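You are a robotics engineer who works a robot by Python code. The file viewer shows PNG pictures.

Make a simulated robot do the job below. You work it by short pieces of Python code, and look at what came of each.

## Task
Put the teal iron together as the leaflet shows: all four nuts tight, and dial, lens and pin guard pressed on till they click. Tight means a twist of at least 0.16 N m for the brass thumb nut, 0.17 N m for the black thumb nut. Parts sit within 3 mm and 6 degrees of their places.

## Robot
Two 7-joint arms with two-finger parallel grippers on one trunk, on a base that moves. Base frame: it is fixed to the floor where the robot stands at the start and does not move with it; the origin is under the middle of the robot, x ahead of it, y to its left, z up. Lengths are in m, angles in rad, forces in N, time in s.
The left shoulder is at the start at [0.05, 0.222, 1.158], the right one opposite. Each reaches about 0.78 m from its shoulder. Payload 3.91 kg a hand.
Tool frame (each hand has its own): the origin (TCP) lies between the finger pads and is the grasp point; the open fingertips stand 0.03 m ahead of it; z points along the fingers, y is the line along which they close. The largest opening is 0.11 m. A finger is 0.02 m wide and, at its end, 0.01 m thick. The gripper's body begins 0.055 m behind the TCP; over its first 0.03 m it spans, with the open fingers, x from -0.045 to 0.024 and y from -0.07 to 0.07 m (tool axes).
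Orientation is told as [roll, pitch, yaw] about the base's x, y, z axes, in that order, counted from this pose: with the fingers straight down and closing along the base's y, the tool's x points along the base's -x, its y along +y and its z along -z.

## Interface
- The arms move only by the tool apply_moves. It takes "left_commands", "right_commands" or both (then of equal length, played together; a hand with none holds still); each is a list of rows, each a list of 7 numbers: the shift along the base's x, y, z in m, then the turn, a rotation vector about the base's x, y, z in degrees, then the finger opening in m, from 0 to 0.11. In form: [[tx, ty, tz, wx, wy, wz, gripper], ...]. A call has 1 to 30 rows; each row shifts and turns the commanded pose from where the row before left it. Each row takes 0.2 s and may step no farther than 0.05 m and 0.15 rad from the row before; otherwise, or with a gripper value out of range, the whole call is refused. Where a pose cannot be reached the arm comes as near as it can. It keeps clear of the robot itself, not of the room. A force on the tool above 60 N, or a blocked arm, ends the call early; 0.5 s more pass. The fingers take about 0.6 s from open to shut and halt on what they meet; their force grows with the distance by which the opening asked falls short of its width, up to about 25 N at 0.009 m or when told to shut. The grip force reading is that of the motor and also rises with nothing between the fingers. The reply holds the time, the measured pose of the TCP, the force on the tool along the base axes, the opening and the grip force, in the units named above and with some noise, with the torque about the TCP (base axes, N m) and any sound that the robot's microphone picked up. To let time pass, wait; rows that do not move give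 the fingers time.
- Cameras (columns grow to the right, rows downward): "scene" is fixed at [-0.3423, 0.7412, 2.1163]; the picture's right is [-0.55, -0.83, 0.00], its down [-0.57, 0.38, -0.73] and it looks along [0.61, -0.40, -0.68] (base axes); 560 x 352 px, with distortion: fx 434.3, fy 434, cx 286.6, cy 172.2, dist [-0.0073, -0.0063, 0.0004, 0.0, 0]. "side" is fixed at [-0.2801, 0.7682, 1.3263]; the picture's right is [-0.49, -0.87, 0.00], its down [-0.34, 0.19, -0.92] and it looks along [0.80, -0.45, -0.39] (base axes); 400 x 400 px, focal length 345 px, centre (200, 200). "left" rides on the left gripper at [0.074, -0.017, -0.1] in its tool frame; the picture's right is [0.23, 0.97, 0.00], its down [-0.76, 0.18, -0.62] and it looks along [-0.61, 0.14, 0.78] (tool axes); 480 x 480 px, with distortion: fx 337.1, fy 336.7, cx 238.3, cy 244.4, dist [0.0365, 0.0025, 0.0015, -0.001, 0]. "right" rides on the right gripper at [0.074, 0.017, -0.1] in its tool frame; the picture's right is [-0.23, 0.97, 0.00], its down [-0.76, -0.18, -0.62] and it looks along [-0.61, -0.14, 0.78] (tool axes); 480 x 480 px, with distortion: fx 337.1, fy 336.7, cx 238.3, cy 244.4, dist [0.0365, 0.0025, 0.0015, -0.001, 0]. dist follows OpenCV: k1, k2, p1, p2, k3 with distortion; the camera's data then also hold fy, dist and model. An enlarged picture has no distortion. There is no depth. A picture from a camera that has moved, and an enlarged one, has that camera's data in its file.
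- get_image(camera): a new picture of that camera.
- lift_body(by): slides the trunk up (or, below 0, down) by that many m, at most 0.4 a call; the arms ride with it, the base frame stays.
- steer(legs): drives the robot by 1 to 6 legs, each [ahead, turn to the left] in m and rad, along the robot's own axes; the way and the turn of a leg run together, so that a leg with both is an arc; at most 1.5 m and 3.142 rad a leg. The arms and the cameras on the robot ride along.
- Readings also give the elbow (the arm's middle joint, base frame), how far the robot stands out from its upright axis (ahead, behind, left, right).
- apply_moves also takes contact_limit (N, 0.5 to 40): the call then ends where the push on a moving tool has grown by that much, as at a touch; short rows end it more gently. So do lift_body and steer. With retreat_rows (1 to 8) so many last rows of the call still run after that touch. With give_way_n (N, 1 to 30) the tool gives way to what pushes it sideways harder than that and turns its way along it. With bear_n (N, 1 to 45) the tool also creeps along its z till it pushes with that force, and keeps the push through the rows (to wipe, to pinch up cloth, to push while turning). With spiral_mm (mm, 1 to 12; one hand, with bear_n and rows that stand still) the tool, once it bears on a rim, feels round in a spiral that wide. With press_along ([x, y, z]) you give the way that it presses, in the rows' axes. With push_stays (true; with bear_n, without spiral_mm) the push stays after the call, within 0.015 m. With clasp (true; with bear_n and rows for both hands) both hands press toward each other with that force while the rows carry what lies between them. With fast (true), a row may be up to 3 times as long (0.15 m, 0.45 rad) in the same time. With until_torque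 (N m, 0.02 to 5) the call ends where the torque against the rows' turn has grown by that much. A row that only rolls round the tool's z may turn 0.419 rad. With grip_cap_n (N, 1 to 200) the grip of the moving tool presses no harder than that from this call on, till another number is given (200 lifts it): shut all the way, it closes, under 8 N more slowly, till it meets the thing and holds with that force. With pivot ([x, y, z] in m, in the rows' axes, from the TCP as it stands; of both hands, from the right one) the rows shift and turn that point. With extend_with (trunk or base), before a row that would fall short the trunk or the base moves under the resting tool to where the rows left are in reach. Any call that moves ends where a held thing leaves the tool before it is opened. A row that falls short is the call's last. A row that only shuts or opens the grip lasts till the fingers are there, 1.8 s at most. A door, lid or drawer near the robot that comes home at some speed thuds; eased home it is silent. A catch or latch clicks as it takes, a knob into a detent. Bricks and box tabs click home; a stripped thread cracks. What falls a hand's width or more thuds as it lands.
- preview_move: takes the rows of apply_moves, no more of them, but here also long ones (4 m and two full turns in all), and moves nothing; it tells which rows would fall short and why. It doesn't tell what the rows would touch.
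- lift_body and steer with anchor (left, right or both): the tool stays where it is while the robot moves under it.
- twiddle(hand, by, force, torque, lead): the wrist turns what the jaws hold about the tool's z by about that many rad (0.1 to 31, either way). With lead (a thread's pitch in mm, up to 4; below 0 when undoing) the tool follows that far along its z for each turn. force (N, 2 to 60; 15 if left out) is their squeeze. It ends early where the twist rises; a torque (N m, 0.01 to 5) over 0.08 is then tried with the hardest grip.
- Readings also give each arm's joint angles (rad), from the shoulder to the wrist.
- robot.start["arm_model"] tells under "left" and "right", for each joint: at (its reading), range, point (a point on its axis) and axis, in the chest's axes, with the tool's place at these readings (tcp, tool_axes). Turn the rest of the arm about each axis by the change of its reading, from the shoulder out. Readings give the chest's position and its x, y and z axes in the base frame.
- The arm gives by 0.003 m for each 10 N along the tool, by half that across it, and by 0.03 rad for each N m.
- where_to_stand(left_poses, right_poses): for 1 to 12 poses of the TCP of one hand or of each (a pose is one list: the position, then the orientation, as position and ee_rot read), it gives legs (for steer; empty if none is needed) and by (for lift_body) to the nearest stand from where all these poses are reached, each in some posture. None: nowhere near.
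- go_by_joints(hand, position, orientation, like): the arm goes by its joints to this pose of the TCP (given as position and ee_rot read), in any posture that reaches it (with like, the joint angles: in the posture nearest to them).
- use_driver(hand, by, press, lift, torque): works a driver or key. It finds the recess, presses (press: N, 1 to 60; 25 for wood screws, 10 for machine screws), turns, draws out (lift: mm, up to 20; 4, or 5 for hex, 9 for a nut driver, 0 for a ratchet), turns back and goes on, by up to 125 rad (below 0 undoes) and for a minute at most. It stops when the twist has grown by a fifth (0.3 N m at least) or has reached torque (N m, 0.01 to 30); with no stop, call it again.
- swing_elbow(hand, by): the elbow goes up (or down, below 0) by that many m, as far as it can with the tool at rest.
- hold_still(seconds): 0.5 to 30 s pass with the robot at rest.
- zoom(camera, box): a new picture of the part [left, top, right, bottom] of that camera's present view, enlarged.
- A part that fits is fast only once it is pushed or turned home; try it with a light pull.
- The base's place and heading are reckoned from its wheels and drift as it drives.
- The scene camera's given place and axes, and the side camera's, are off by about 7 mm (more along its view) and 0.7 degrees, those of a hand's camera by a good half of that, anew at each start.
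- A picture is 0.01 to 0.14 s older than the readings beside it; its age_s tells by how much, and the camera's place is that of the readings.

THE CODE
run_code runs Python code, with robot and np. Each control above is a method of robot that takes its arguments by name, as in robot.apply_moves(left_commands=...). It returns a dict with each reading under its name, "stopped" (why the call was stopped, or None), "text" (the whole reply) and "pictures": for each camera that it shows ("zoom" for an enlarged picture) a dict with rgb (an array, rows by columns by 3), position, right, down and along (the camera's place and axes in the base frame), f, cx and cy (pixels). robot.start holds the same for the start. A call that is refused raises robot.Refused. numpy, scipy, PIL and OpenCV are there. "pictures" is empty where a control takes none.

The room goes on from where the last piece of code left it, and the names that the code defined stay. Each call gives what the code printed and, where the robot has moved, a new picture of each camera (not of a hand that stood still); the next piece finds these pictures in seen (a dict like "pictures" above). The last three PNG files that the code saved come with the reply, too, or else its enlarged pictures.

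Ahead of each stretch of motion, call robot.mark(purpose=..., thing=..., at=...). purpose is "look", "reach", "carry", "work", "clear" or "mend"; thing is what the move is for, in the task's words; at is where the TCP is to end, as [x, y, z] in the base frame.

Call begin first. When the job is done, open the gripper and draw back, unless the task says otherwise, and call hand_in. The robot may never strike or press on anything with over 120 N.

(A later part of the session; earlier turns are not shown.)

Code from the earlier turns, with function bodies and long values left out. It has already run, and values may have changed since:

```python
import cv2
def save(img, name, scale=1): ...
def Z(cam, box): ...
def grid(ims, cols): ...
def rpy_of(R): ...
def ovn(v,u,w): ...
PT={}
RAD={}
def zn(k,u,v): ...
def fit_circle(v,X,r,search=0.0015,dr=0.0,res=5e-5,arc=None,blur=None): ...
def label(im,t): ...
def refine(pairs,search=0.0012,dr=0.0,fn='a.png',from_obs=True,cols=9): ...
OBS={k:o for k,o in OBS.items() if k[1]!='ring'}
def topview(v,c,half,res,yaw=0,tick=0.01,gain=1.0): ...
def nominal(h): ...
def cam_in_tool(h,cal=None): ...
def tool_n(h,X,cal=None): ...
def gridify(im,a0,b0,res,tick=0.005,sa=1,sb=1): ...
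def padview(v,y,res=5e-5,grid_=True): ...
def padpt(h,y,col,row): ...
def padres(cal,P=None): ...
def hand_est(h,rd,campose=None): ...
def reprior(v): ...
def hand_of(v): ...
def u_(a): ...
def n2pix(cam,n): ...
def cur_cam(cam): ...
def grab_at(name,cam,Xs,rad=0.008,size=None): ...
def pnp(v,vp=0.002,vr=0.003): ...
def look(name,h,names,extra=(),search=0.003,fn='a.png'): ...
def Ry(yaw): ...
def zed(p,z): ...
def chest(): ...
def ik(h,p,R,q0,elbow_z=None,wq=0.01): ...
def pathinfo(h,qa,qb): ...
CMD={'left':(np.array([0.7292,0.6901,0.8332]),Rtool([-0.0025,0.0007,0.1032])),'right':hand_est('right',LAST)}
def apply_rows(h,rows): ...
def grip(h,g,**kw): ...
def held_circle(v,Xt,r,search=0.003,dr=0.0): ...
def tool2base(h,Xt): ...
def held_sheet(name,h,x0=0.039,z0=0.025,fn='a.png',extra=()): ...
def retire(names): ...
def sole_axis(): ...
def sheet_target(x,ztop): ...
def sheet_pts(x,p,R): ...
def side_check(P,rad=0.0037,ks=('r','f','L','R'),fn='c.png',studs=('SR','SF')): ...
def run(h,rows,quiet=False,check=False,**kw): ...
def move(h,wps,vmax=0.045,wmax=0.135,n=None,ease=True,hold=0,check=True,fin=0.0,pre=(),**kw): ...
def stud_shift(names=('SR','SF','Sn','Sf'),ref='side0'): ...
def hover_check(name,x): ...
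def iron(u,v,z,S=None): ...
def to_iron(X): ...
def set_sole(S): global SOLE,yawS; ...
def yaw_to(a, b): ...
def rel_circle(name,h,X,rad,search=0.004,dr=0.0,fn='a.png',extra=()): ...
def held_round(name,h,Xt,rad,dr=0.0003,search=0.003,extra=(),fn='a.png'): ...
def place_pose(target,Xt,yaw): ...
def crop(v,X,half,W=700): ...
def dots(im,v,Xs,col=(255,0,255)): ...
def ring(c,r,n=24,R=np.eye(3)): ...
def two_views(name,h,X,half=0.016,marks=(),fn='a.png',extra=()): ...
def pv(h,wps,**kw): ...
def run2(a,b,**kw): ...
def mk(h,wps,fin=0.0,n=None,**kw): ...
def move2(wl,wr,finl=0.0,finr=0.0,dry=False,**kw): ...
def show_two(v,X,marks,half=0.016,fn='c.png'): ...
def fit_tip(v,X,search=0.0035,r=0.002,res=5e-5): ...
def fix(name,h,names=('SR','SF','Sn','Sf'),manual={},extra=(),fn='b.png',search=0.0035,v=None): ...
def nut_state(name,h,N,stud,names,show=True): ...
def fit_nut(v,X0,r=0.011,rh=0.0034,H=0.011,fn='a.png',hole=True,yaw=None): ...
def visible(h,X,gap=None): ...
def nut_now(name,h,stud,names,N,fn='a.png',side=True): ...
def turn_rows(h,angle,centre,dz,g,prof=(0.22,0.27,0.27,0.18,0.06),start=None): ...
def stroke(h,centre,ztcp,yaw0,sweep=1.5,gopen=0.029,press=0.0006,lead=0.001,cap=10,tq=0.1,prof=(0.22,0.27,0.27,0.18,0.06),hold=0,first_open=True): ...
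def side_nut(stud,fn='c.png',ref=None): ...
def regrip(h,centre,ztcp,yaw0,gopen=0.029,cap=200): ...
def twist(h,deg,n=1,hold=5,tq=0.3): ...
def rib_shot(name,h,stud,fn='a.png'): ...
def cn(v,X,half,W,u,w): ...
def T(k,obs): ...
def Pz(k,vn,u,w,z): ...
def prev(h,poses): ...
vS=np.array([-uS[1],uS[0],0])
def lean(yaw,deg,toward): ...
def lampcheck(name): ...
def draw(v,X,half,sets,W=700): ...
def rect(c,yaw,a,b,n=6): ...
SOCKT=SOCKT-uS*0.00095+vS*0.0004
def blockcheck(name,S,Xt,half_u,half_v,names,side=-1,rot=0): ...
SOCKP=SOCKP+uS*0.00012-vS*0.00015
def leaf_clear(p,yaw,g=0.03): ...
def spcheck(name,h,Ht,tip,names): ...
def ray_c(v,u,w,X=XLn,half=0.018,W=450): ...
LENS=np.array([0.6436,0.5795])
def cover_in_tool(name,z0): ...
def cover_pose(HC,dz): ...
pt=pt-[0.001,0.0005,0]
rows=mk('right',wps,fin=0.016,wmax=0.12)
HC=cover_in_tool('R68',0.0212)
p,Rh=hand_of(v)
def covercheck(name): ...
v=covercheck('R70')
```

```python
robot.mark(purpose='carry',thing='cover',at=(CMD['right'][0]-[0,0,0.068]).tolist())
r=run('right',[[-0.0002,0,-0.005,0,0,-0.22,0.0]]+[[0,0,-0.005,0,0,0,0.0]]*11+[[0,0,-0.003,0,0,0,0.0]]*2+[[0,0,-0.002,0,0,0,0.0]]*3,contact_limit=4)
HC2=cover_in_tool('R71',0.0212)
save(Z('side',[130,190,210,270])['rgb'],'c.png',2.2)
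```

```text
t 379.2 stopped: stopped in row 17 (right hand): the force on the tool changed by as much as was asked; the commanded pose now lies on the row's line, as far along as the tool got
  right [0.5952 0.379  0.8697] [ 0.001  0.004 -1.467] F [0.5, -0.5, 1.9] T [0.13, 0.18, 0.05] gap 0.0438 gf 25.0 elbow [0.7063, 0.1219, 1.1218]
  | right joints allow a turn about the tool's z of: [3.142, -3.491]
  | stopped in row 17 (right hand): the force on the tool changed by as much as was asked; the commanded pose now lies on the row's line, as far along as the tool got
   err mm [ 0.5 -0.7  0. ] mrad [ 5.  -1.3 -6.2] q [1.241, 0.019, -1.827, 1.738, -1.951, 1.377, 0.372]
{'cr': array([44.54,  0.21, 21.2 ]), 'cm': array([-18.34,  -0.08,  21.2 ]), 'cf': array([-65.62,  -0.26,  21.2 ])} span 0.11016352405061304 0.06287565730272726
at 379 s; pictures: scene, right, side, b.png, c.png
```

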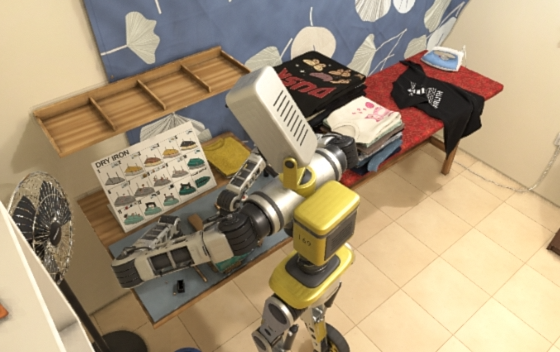

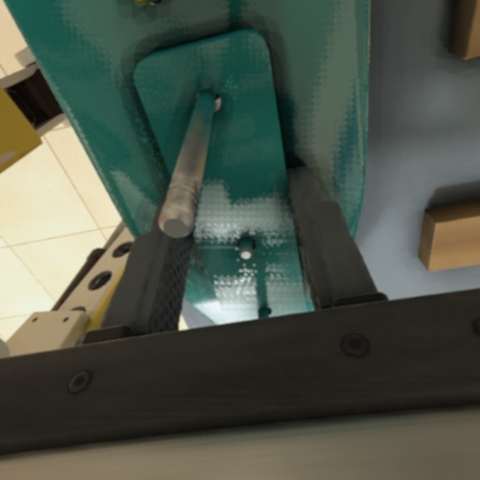

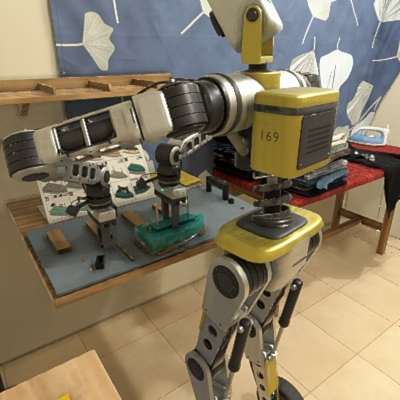

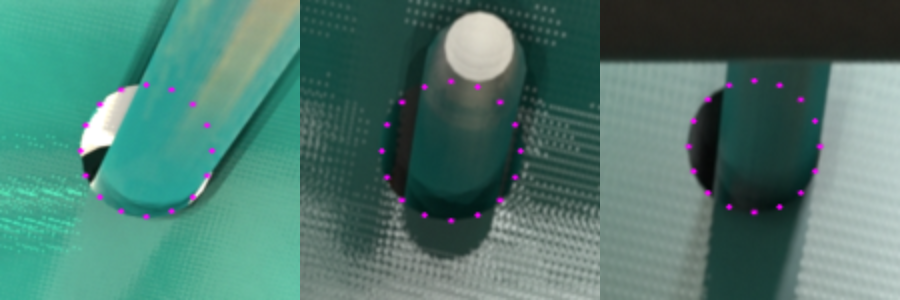

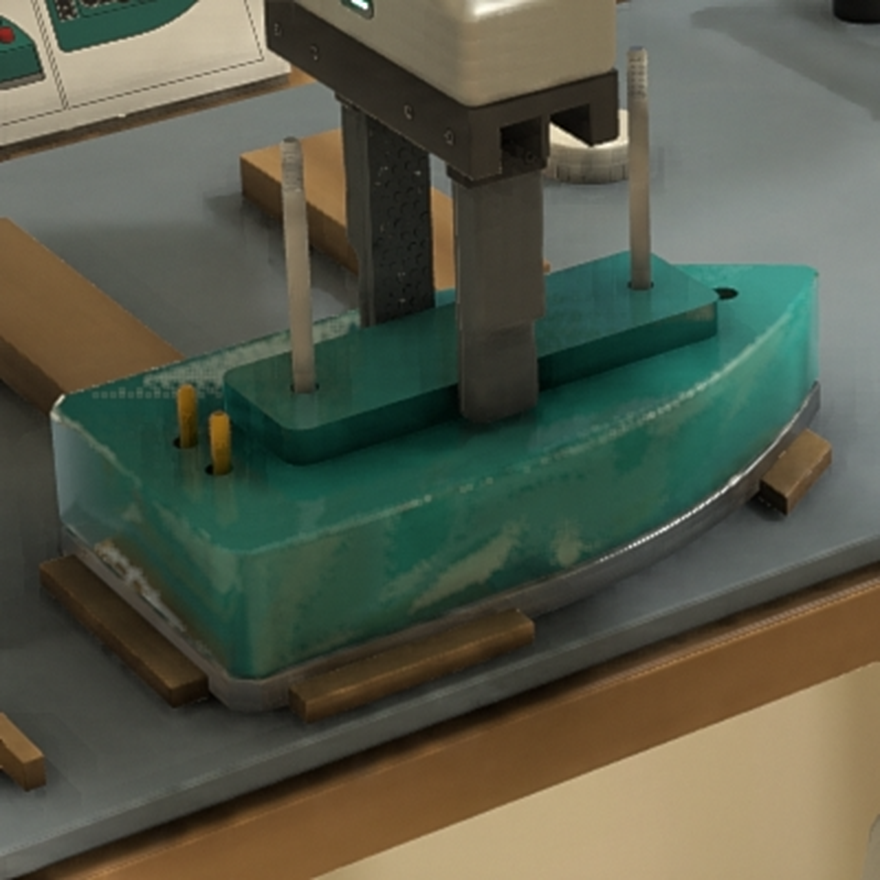

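```python
robot.mark(purpose='clear',thing='cover',at=CMD['right'][0].tolist())
r=run('right',[[0,0,0,0,0,0,0.058]])
SH=zed(SOCKT,0.857)
v=fix('R72','right',names=('SR',),extra=[SH,zed(PT['SR'],0.8485),zed(PT['SF'],0.8485)],fn='b.png')
Xm,rr,sc,vis=fit_circle(v,SH,0.002,0.002,dr=0.0002); print('shaft tip',Xm,rr,to_iron(Xm))
vs=grab_at('side4','side',[SH,iron(0.1387,0,0.8375),zed(SOCKP,0.85),PT['SR'],PT['SF']],rad=0.02)
sets=[ring(Xm,0.002,12),ring(iron(0.1387,0.0008,0.8374),0.0044,16),[q for s in(-1,1) for q in ring(zed(SOCKP+vS*s*0.0095,0.8548),0.0016,10)],ring(PT['SR'],0.002,10)+ring(PT['SF'],0.002,10)]
save(grid([cv2.resize(draw(vs,X,0.015,sets,W=450),(450,450)) for X in (SH,iron(0.1387,0,0.8375),zed(SOCKP,0.85),PT['SR'],PT['SF'])]+[cv2.resize(vis,(450,450))],3),'a.png')
```

```text
t 379.7 stopped: None
  right [0.5953 0.379  0.8696] [ 0.001  0.005 -1.467] F [0.0, -0.5, -0.4] T [-0.01, 0.01, 0.0] gap 0.0577 gf 0.0 elbow [0.7063, 0.1219, 1.1218]
  | right joints allow a turn about the tool's z of: [3.142, -3.491]
   err mm [ 0.5 -0.7  0. ] mrad [ 5.5 -1.3 -6.2] q [1.241, 0.019, -1.827, 1.738, -1.951, 1.377, 0.372]
R72 pnp res mm {'SR': 0.02} d [ 0.1 -0.1  0.   0.6  0.7 -0.7]
 hand [0.5951 0.38   0.8696] [ 0.0022  0.0051 -1.467 ] minus command mm [ 1.  -0.3 -0.9]
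shaft tip [0.5964 0.3625 0.857 ] 0.002 [ 0.0628 -0.0003  0.857 ]
at 380 s; pictures: scene, right, side, b.png, a.png
```

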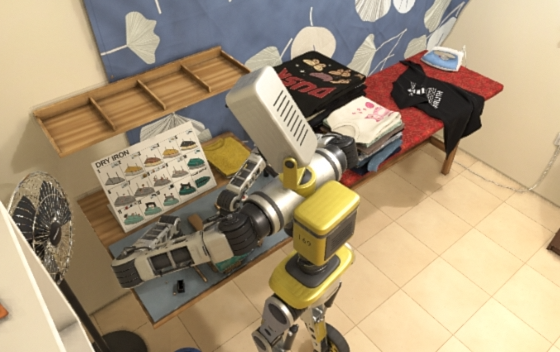

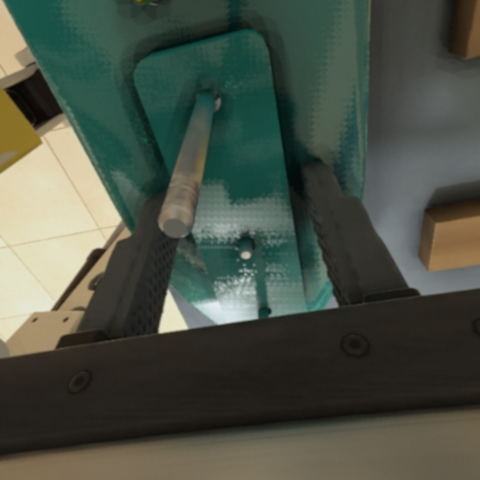

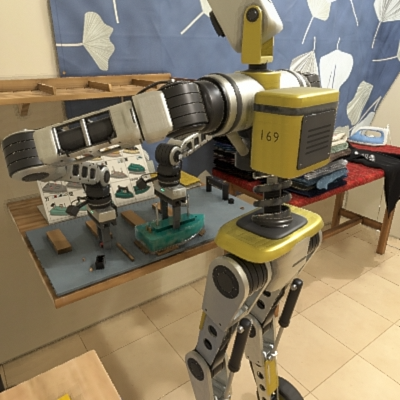

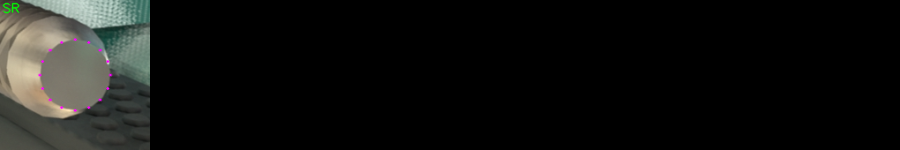

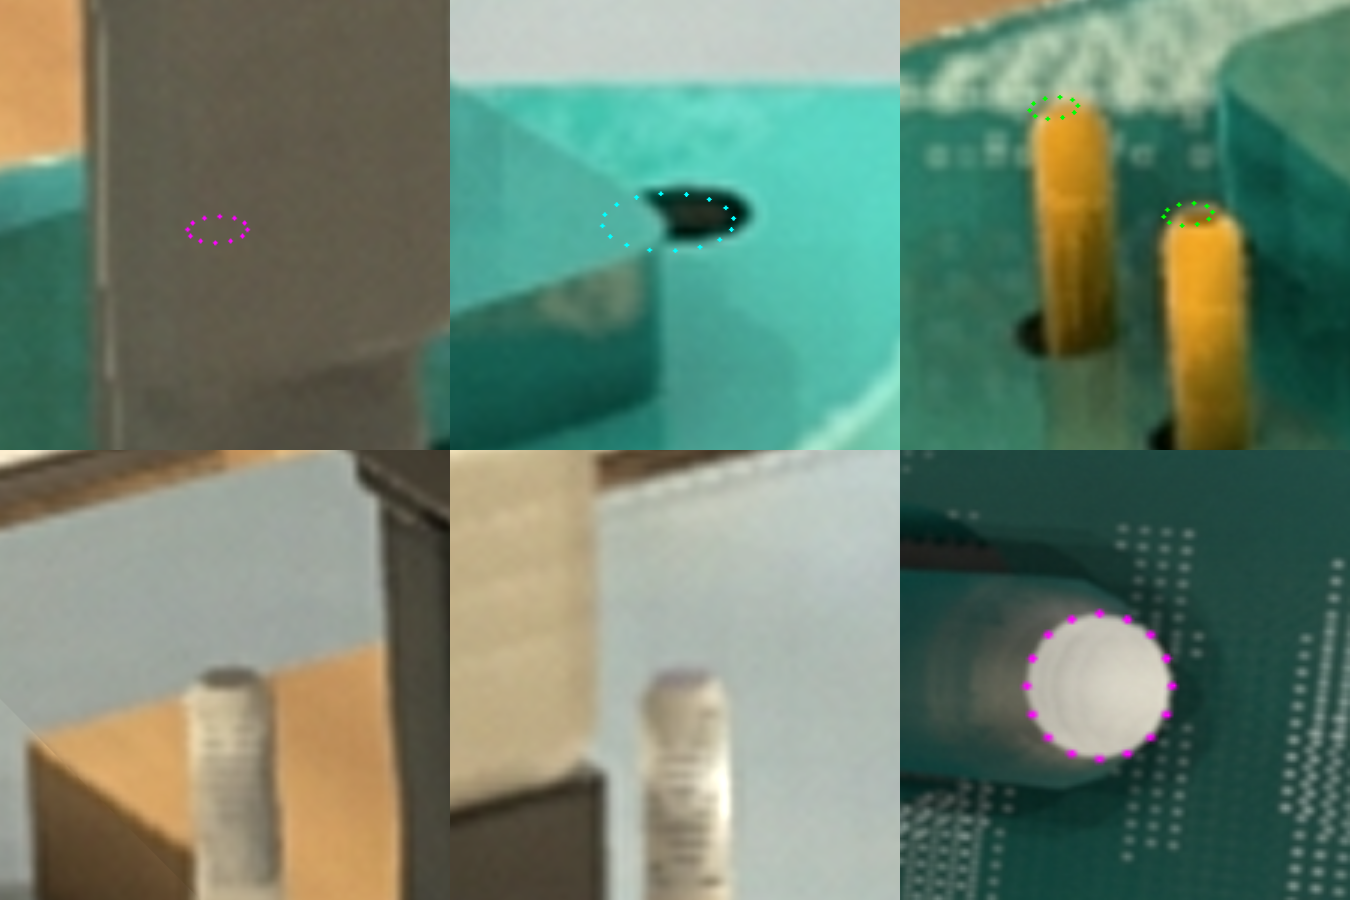

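```python
PT['shaft']=np.array([0.5965,0.3622,0.857]); RAD['shaft']=0.002
DIAL=PT['dial'][:2].copy()
pgR,RgR=place_pose([*DIAL,0.791],[0,0,0.0342],-1.46)
pa=CMD['right'][0]
rr_=mk('right',[(pa+[0.001,0,0.03],None,0.058),(np.array([0.67,0.345,0.905]),RgR,0.056),(np.array([0.79,0.24,0.875]),RgR,0.054),(pgR,RgR,0.054)],fin=0.018)
rl_=[[0.0017,0,-0.0004,0,0,0,0.024],[0,0,0,0,0,0,0.021]]
rl_+=[[0,0,0,0,0,0,0.0]]*(len(rr_)-2)
b_=pa.copy()
for b in rr_: b_=b_+b[:3]; print(np.round(b_,3))
t=robot.preview_move(left_commands=rl_,right_commands=rr_)['text']; assert 'every row is in reach' in t,t
robot.mark(purpose='reach',thing='dial',at=pgR.tolist())
r=run2(rl_,rr_,grip_cap_n=15)
Xr,vr=rel_circle('R73','right',PT['dial'],0.00875,fn='b.png')
vl=grab_at('L68','left',[np.array([*LENS,0.80])],rad=0.016)
p,Rh=hand_of(vl); print('hand',p,'lens in tool',(np.array([*LENS,0.791])-p)@Rh)
Xm,rr,sc,vis=fit_circle(vl,np.array([*LENS,0.7938]),0.0081,0.002,dr=0.0003,arc=(-np.pi/2-1.1,-np.pi/2+1.1)); print(Xm,rr,(Xm-p)@Rh)
save(draw(vl,[*LENS,0.80],0.02,[ring(Xm,rr,24),ring(zed(Xm,0.8051),0.006,24)]),'a.png')
save(Z('side',[130,195,210,275])['rgb'],'c.png',2.2)
```

```text
[0.595 0.38  0.893]
[0.629 0.366 0.904]
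[0.669 0.346 0.905]
[0.705 0.319 0.903]
[0.738 0.289 0.897]
[0.769 0.259 0.887]
[0.797 0.234 0.864]
[0.804 0.229 0.843]
[0.804 0.229 0.833]
[0.804 0.229 0.828]
[0.804 0.229 0.825]
t 382.4 stopped: None
  left [0.6444 0.5757 0.8263] [-0.003  0.    -1.473] F [-0.7, -0.3, -0.1] T [-0.01, 0.0, 0.01] gap 0.0145 gf 14.4 elbow [0.4383, 0.7326, 1.1438]
  right [0.8041 0.2268 0.8245] [ 0.005  0.005 -1.458] F [0.3, 0.1, -0.8] T [-0.01, 0.01, -0.01] gap 0.0548 gf 0.1 elbow [0.7133, -0.0237, 1.1294]
  | left joints allow a turn about the tool's z of: [2.269, -3.84]
  | right joints allow a turn about the tool's z of: [3.491, -2.618]
[1.155, 0.948, -1.754, 1.817, 1.182, -1.143, -0.744] [1.237, 0.506, -1.791, 1.475, -1.848, 1.168, -0.379]
diam 17.5 seen at [0.8035 0.2281 0.8054] in tool [0.0013 0.0004 0.0198]
hand [0.644  0.5755 0.8267] lens in tool [0.004  0.0001 0.0357]
[0.6438 0.5793 0.7938] 0.008124999999999999 [0.0038 0.0003 0.0329]
at 382 s; pictures: scene, right, left, side, b.png, a.png, c.png
```

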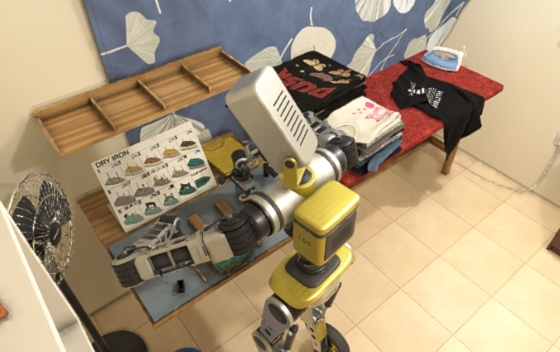

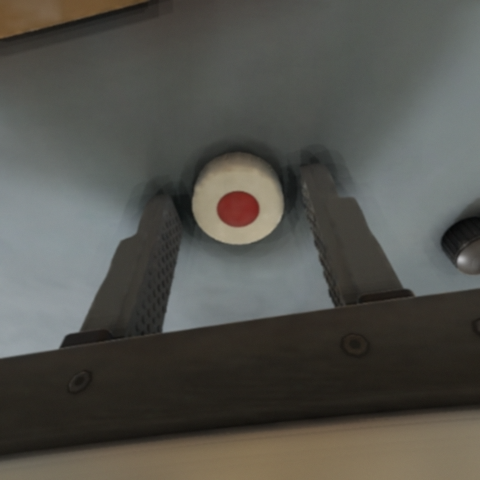

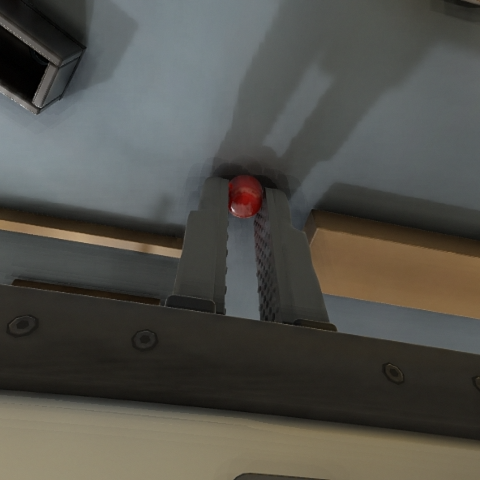

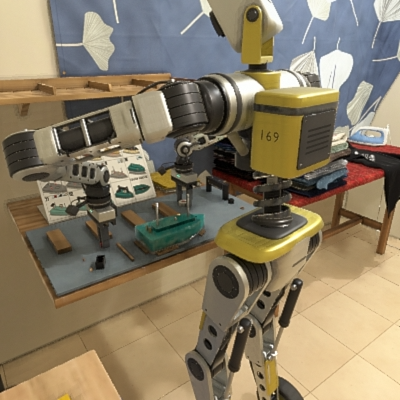

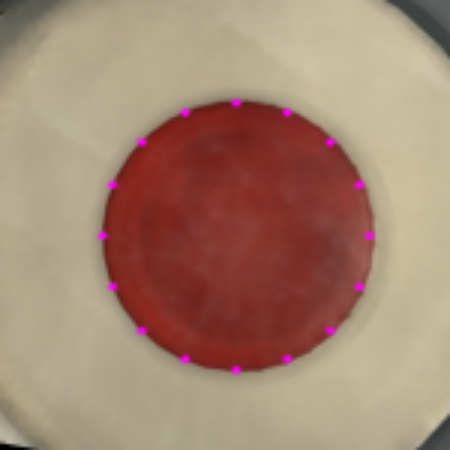

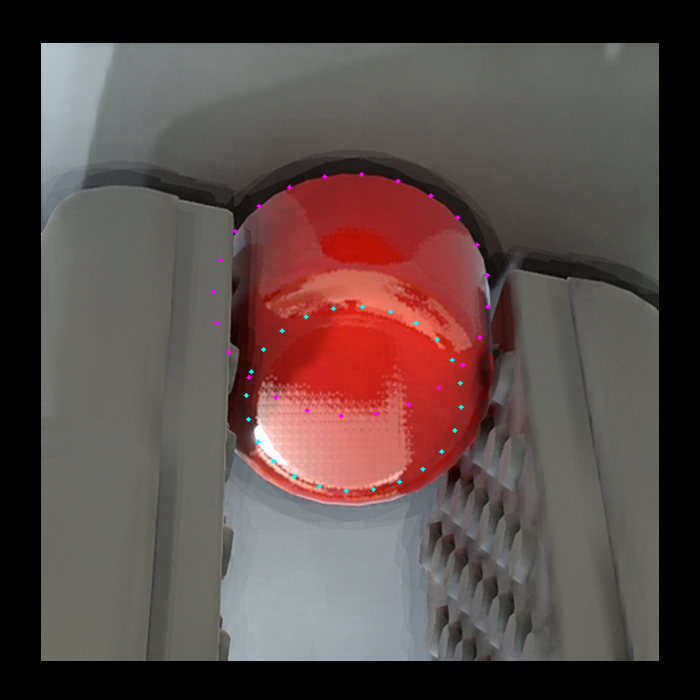

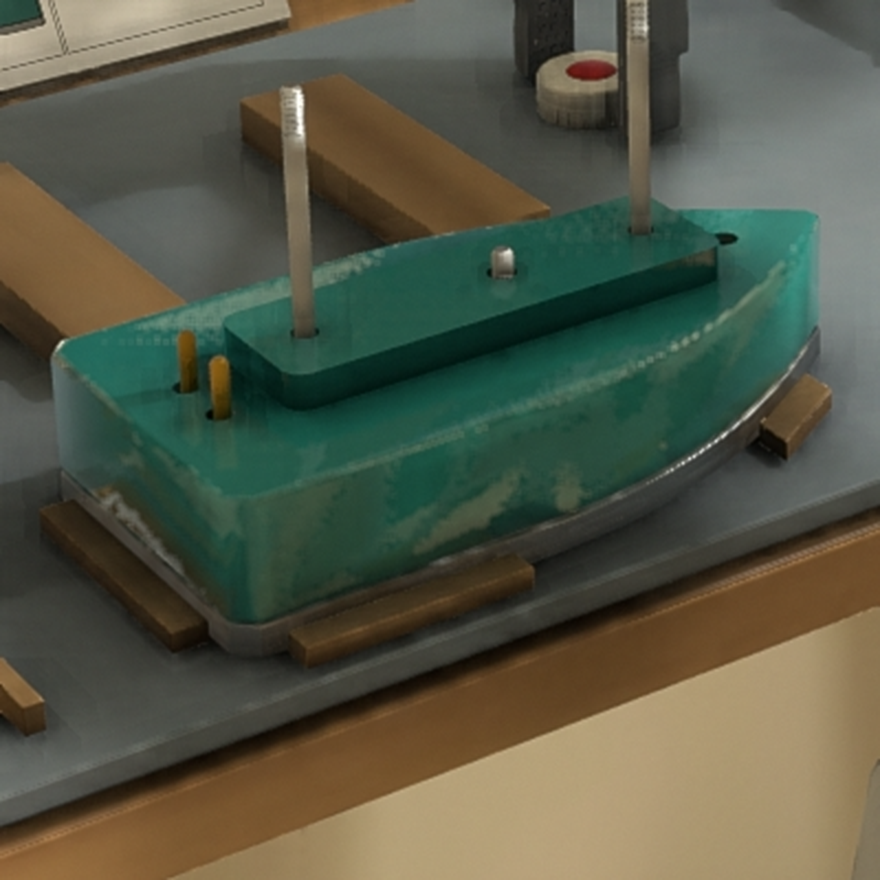

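```python
XN=np.array([0.0038,0.0003,0.0329])   # centre of the lens head's underside, tool frame
HOLE=iron(0.139,0.0009,0.8374)
pt,Rt=place_pose(HOLE+[0,0,0.019],XN,-1.47); pt=pt+[0.001,0.0007,-0.001]
pl=CMD['left'][0]
rl_=mk('left',[(pl+[0,-0.004,0.05],None,0.0),(np.array([0.644,0.50,0.905]),None,0.0),(np.array([0.644,0.325,0.908]),None,0.0),(np.array([0.628,0.284,0.906]),None,0.0),(pt,Rt,0.0)],fin=0.013)
rr_=[[0,0,0,0,0,0,0.0]]*len(rl_)
b_=pl.copy()
for b in rl_: b_=b_+b[:3]; print(np.round(b_,3))
t=robot.preview_move(left_commands=rl_,right_commands=rr_)['text']; assert 'every row is in reach' in t,t
robot.mark(purpose='carry',thing='lens',at=pt.tolist())
r=run2(rl_,rr_,grip_cap_n=15)
def lenscheck(name,arc=(-np.pi/2-1.4,-np.pi/2+1.4)):
    v=fix(name,'left',names=('SF','shaft'),extra=[HOLE,tool2base('left',XN)],fn='b.png')
    Xm,rr,sc,vis=fit_circle(v,HOLE,0.0044,0.002,arc=arc)
    p,Rh=hand_of(v); B=p+Rh@XN; print('hole',Xm,to_iron(Xm),'head underside minus hole mm',np.round((B-Xm)*1000,2))
    save(draw(v,HOLE+[0,0,0.008],0.02,[ring(Xm,0.0044,24),[p+Rh@(XN+[0.0081*np.cos(t),0.0081*np.sin(t),0]) for t in np.linspace(0,6.28,25)]]),'a.png'); return Xm,B
Xm,B=lenscheck('L69')
save(Z('side',[170,190,230,250])['rgb'],'c.png',2.2)
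```

```text
[0.646 0.576 0.847]
[0.645 0.565 0.885]
[0.644 0.527 0.901]
[0.644 0.486 0.906]
[0.644 0.444 0.907]
[0.644 0.403 0.907]
[0.644 0.361 0.908]
[0.644 0.32  0.908]
[0.627 0.284 0.906]
[0.607 0.284 0.901]
[0.607 0.284 0.894]
[0.607 0.284 0.89 ]
[0.607 0.284 0.888]
t 385.3 stopped: None
  left [0.6042 0.2824 0.8874] [-0.003  0.    -1.473] F [1.1, -0.2, 0.3] T [0.0, 0.03, -0.03] gap 0.0145 gf 14.5 elbow [0.583, 0.5668, 1.1033]
  right [0.8041 0.2268 0.8244] [ 0.005  0.005 -1.458] F [-0.5, 0.7, -0.3] T [0.0, -0.03, 0.01] gap 0.0372 gf 14.1 elbow [0.7129, -0.0259, 1.1312]
  | left joints allow a turn about the tool's z of: [3.142, -3.316]
  | right joints allow a turn about the tool's z of: [3.491, -2.618]
[1.168, 0.185, -1.73, 1.948, 1.121, -1.511, 0.089] [1.239, 0.508, -1.789, 1.478, -1.847, 1.169, -0.379]
L69 pnp res mm {'SF': 0.02} d [ 0.2  0.   0.1  0.2  1.4 -0.5]
 hand [0.6047 0.2838 0.8876] [-0.0035  0.0008 -1.4729] minus command mm [-2.2  0.  -0.7]
hole [0.6057 0.2865 0.8374] [0.1394 0.0008 0.8374] head underside minus hole mm [-1.25  1.17 17.3 ]
at 385 s; pictures: scene, right, left, side, b.png, a.png, c.png
```

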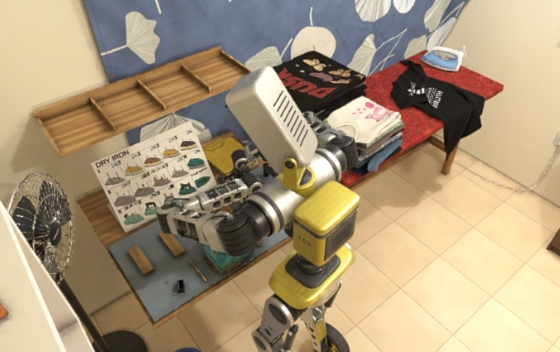

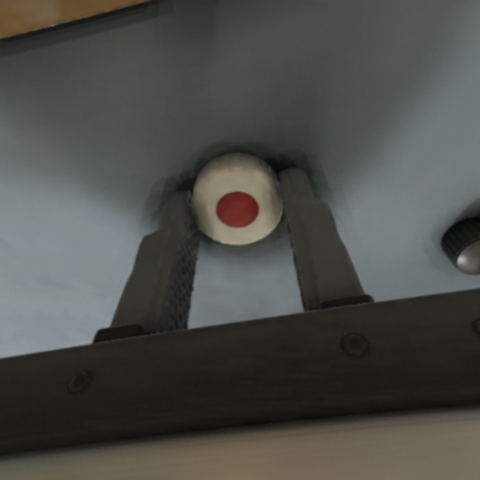

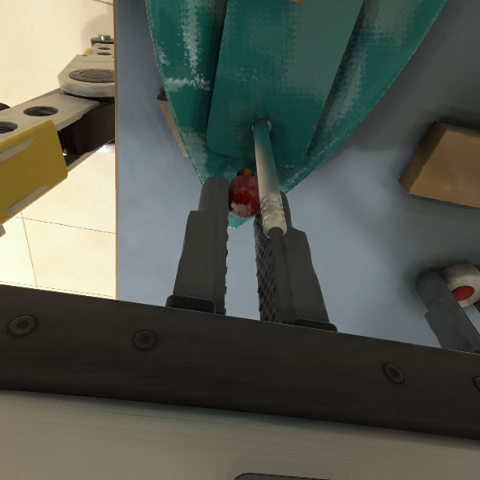

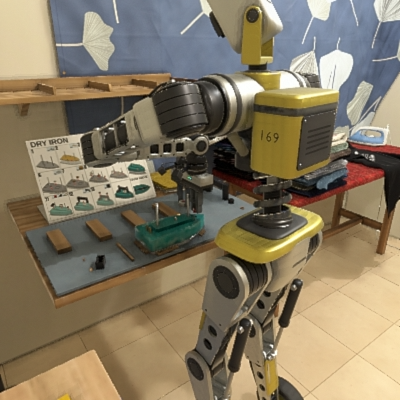

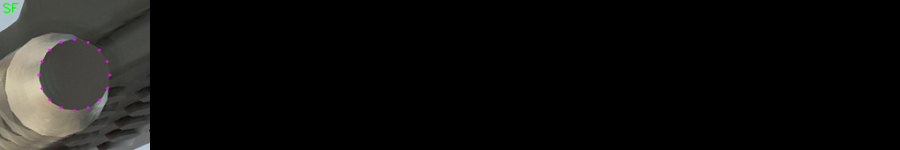

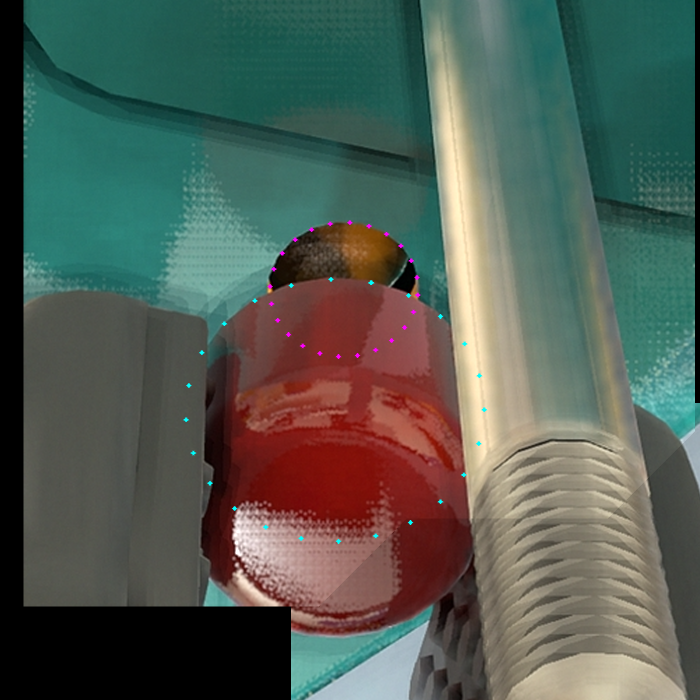

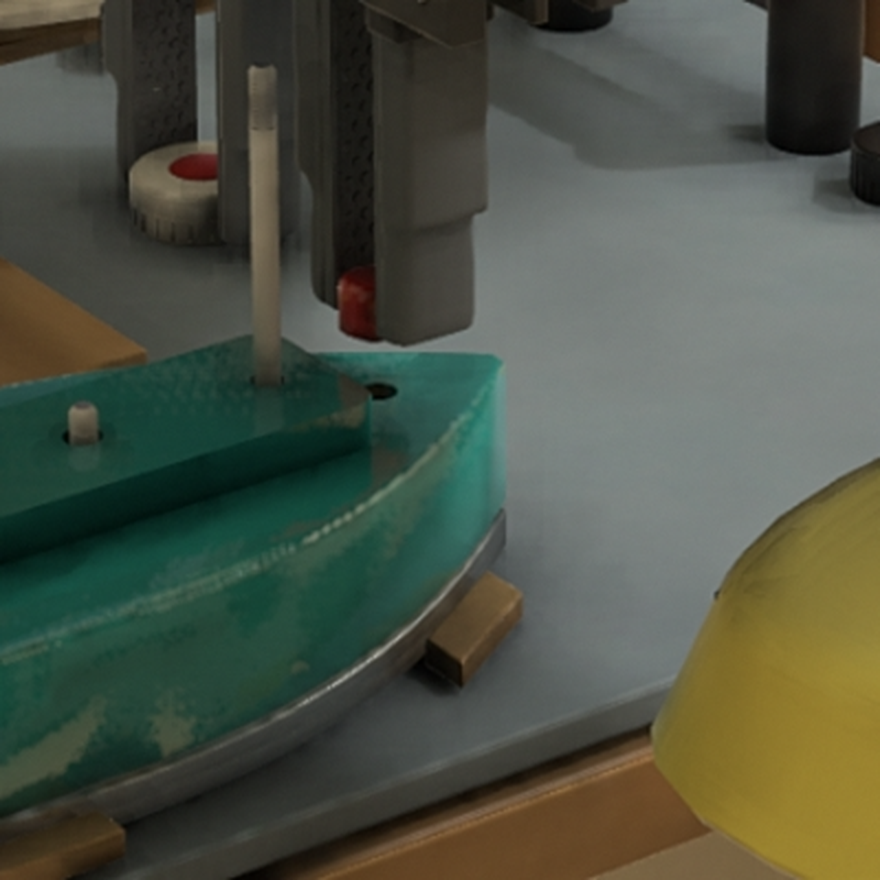

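```python
HOLE=Xm.copy()
r=run('left',[[0.0007,-0.0008,-0.007,0,0,0,0.0],[0,0,-0.004,0,0,0,0.0],[0,0,-0.002,0,0,0,0.0]])
def lens2(name):
    v=fix(name,'left',names=('SF',),extra=[HOLE,tool2base('left',XN)],fn='b.png')
    p,Rh=hand_of(v); B=p+Rh@XN; print('head underside minus hole mm',np.round((B-HOLE)*1000,2))
    save(draw(v,HOLE+[0,0,0.006],0.02,[ring(HOLE,0.0081,24),[p+Rh@(XN+[0.0081*np.cos(t),0.0081*np.sin(t),0]) for t in np.linspace(0,6.28,25)]]),'a.png'); return B-HOLE
d=lens2('L70')
save(Z('side',[170,190,230,250])['rgb'],'c.png',2.2)
```

```text
t 386.2 stopped: None
  left [0.6039 0.2823 0.8749] [-0.003  0.    -1.473] F [0.2, -0.2, 0.0] T [0.01, 0.02, 0.02] gap 0.0145 gf 14.6 elbow [0.5831, 0.5654, 1.0988]
  | left joints allow a turn about the tool's z of: [3.142, -3.316]
   err mm [-3.7 -1.2 -0. ] mrad [ 0.2  3.7 -3.8] q [1.148, 0.178, -1.749, 1.923, 1.096, -1.492, 0.08]
L70 pnp res mm {'SF': 0.01} d [ 0.1 -0.   0.1  0.3  0.4 -0.2]
 hand [0.6048 0.2819 0.8754] [-0.0037  0.0005 -1.4736] minus command mm [-2.8 -1.1  0.1]
head underside minus hole mm [-1.18 -0.73  5.15]
at 386 s; pictures: scene, left, side, b.png, a.png, c.png
```

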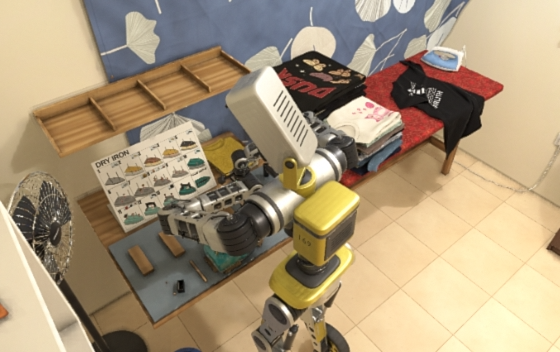

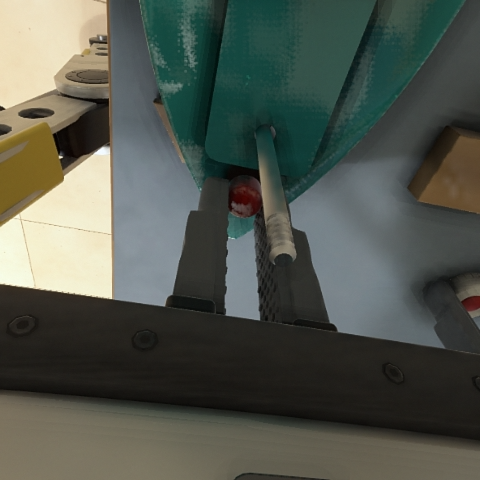

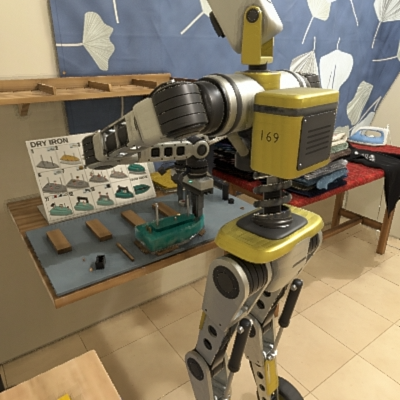

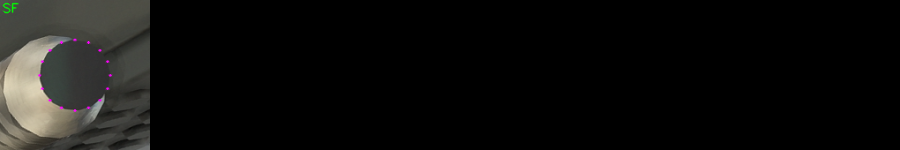

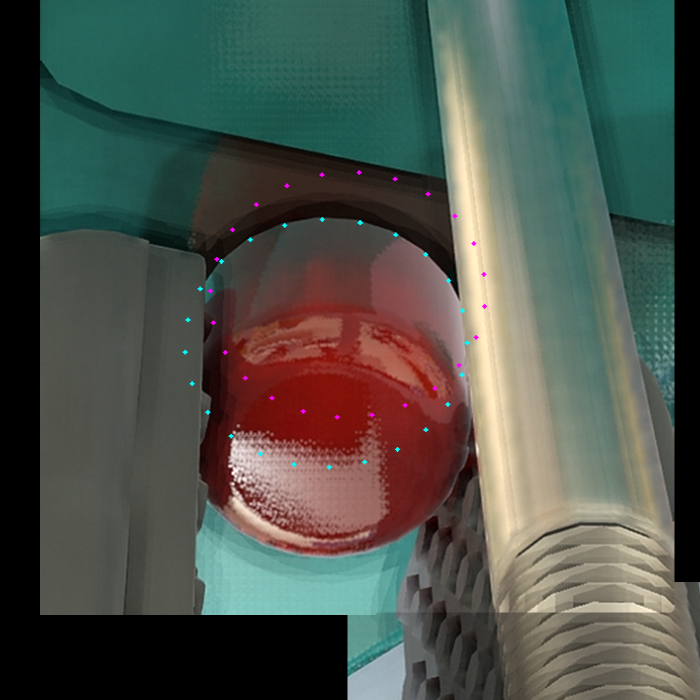

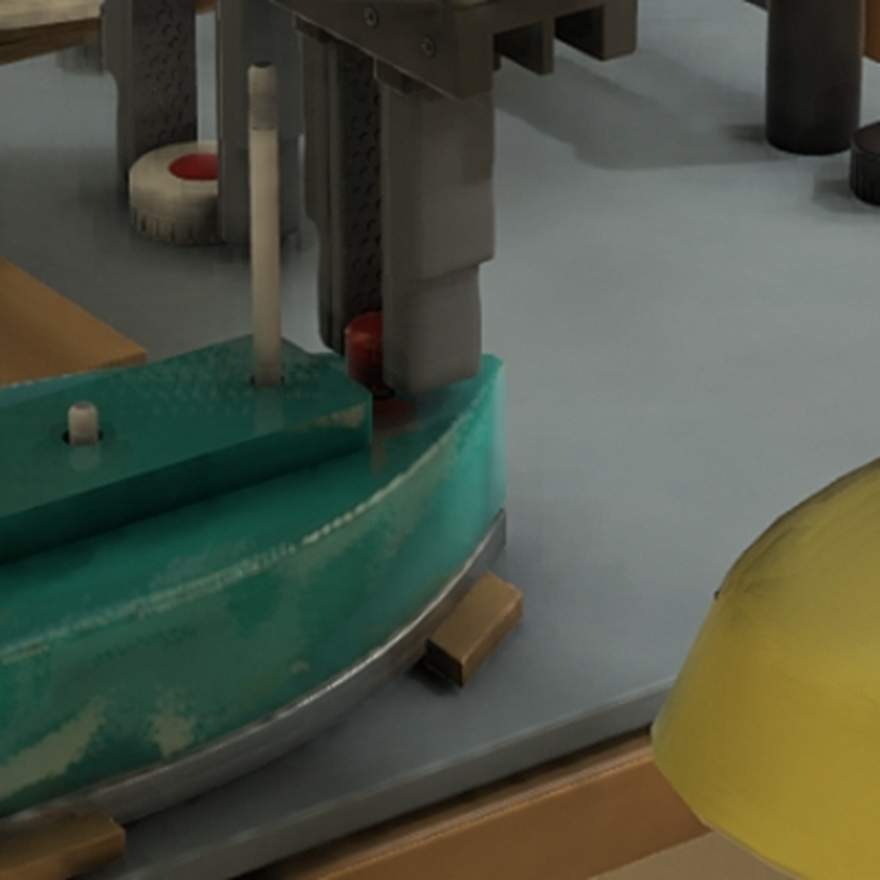

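```python
r=run('left',[[0.0009,0.0003,-0.001,0,0,0,0.0],[0,0,-0.0015,0,0,0,0.0],[0,0,-0.0015,0,0,0,0.0],[0,0,-0.0015,0,0,0,0.0],[0,0,-0.001,0,0,0,0.0]],contact_limit=3)
d=lens2('L71')
```

```text
t 387.8 stopped: stopped in row 5 (left hand): the force on the tool changed by as much as was asked; the commanded pose now lies on the row's line, as far along as the tool got
  left [0.6053 0.2828 0.8708] [-0.006  0.    -1.472] F [-0.5, -1.2, -1.6] T [-0.07, 0.02, 0.06] gap 0.0145 gf 14.2 elbow [0.5823, 0.5694, 1.0989]
  | left joints allow a turn about the tool's z of: [3.142, -3.316]
  | heard: snap
  | stopped in row 5 (left hand): the force on the tool changed by as much as was asked; the commanded pose now lies on the row's line, as far along as the tool got
   err mm [-2.8 -0.6  0. ] mrad [-0.4  6.2 -1.1] q [1.141, 0.182, -1.752, 1.909, 1.091, -1.482, 0.07]
L71 pnp res mm {'SF': 0.01} d [ 0.1 -0.   0.1  0.4  0.8 -0.4]
 hand [0.6061 0.2834 0.871 ] [-0.0067  0.0001 -1.4714] minus command mm [-2.3  0.1  0.1]
head underside minus hole mm [0.1  0.67 0.73]
at 388 s; pictures: scene, left, side, b.png, a.png
```

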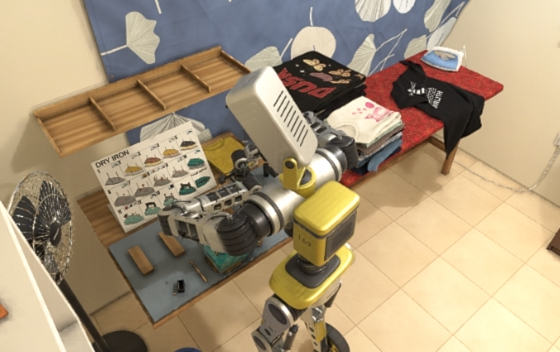

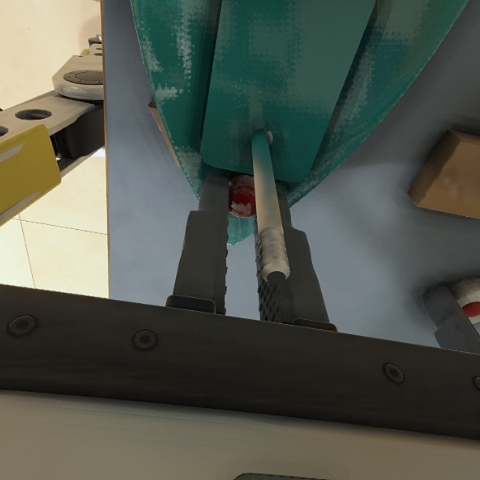

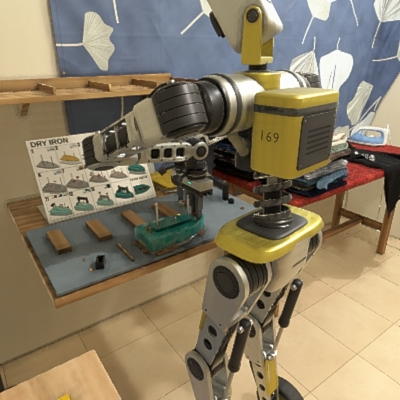

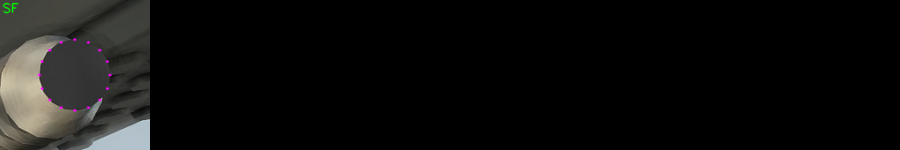

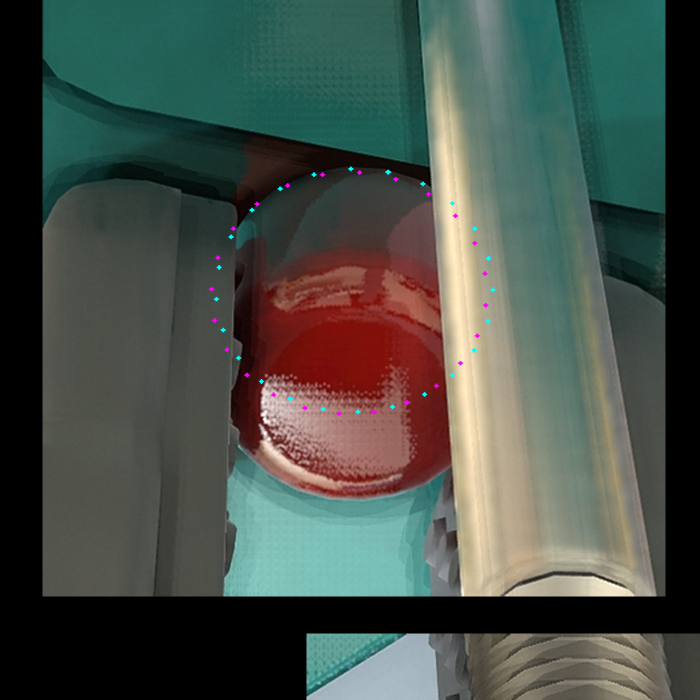

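```python
robot.mark(purpose='work',thing='lens',at=CMD['left'][0].tolist())
r=run('left',[[0,0,-0.001,0,0,0,0.0]]*3+[[0,0,0,0,0,0,0.0]]*2,contact_limit=9)
z1=r['left_position'][2]
d=lens2('L72')
r=run('left',[[0,0,0.0012,0,0,0,0.0]]*2+[[0,0,0,0,0,0,0.0]]*3)
d=lens2('L73')
save(Z('side',[170,190,230,250])['rgb'],'c.png',2.2)
```

```text
t 389.0 stopped: None
  left [0.6055 0.2827 0.8706] [-0.006  0.005 -1.474] F [-2.5, 1.5, 5.0] T [0.05, 0.14, 0.02] gap 0.0145 gf 14.5 elbow [0.5801, 0.5688, 1.0978]
  | left joints allow a turn about the tool's z of: [3.142, -3.491]
   err mm [-2.9 -1.   3. ] mrad [ 2.9  7.  -3.5] q [1.141, 0.178, -1.752, 1.906, 1.093, -1.484, 0.068]
L72 pnp res mm {'SF': 0.02} d [ 0.2  0.   0.1  0.2  1.3 -0.7]
 hand [0.6063 0.2832 0.8707] [-0.0064  0.0033 -1.4727] minus command mm [-2.2 -0.1  2.8]
head underside minus hole mm [0.26 0.58 0.46]
t 390.1 stopped: None
  left [0.6055 0.2828 0.8706] [-0.007 -0.002 -1.473] F [-2.1, -2.1, 3.0] T [-0.03, 0.1, 0.02] gap 0.0145 gf 15.1 elbow [0.5801, 0.5682, 1.0957]
  | left joints allow a turn about the tool's z of: [3.142, -3.491]
   err mm [-2.8 -0.9  0.5] mrad [-2.4  6.5 -2.6] q [1.141, 0.182, -1.752, 1.909, 1.091, -1.48, 0.068]
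L73 pnp res mm {'SF': 0.02} d [ 0.2 -0.   0.1  0.3  1.1 -0.6]
 hand [0.6063 0.2832 0.8707] [-0.0066 -0.0014 -1.4726] minus command mm [-2.2 -0.1  0.3]
head underside minus hole mm [0.27 0.43 0.34]
at 390 s; pictures: scene, side, b.png, a.png, c.png
```

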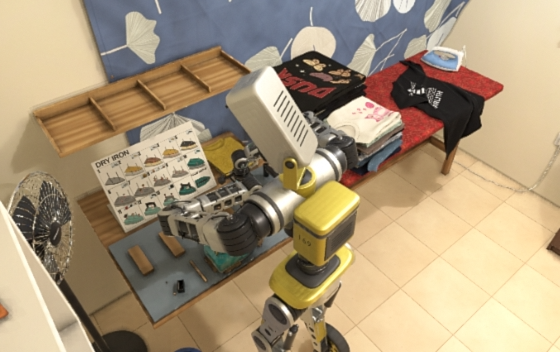

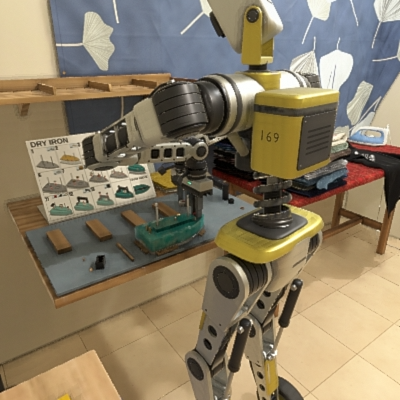

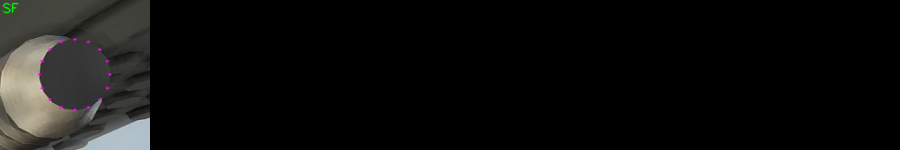

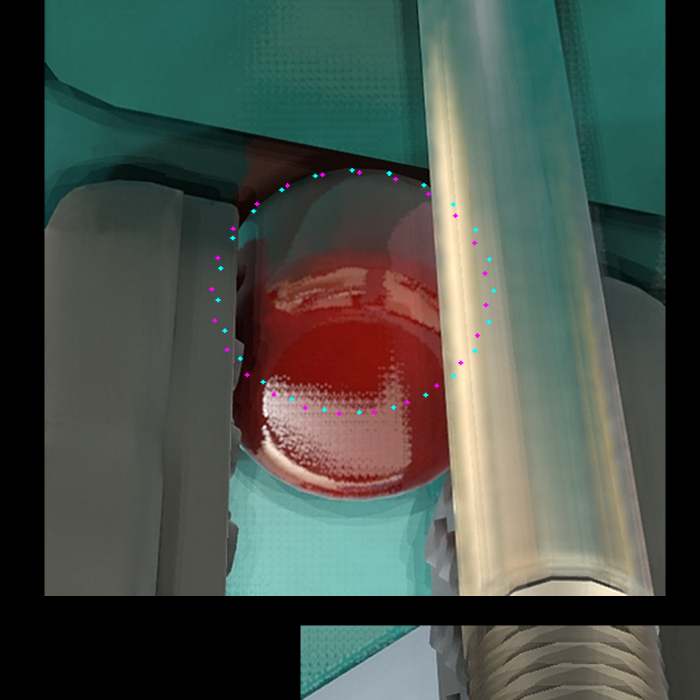

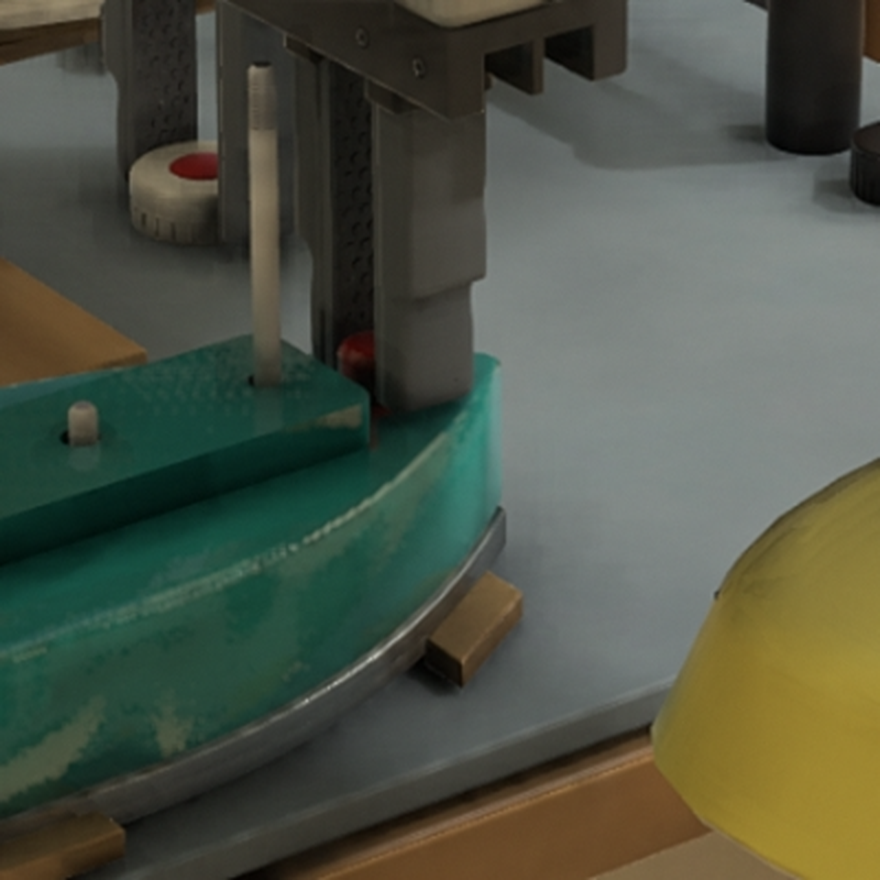

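```python
r=run('left',[[0,0,0.0011,0,0,0,0.0]]*2+[[0,0,0,0,0,0,0.0]]*3,contact_limit=8)
d=lens2('L74')
save(Z('side',[170,190,230,250])['rgb'],'c.png',2.2)
```

```text
t 391.3 stopped: None
  left [0.605  0.2834 0.8731] [-0.007 -0.002 -1.473] F [-1.8, -2.0, -0.9] T [-0.09, 0.1, 0.03] gap 0.0145 gf 14.3 elbow [0.5814, 0.5661, 1.0975]
  | left joints allow a turn about the tool's z of: [3.142, -3.316]
   err mm [-3.2 -0.1  0.4] mrad [-2.3  7.  -3.2] q [1.143, 0.185, -1.749, 1.915, 1.094, -1.484, 0.068]
L74 pnp res mm {'SF': 0.01} d [ 0.2  0.   0.1  0.1  0.9 -0.6]
 hand [0.6059 0.2839 0.8725] [-0.0075 -0.0013 -1.4732] minus command mm [-2.6  0.6 -0.1]
head underside minus hole mm [-0.12  1.18  2.15]
at 391 s; pictures: scene, side, b.png, a.png, c.png
```

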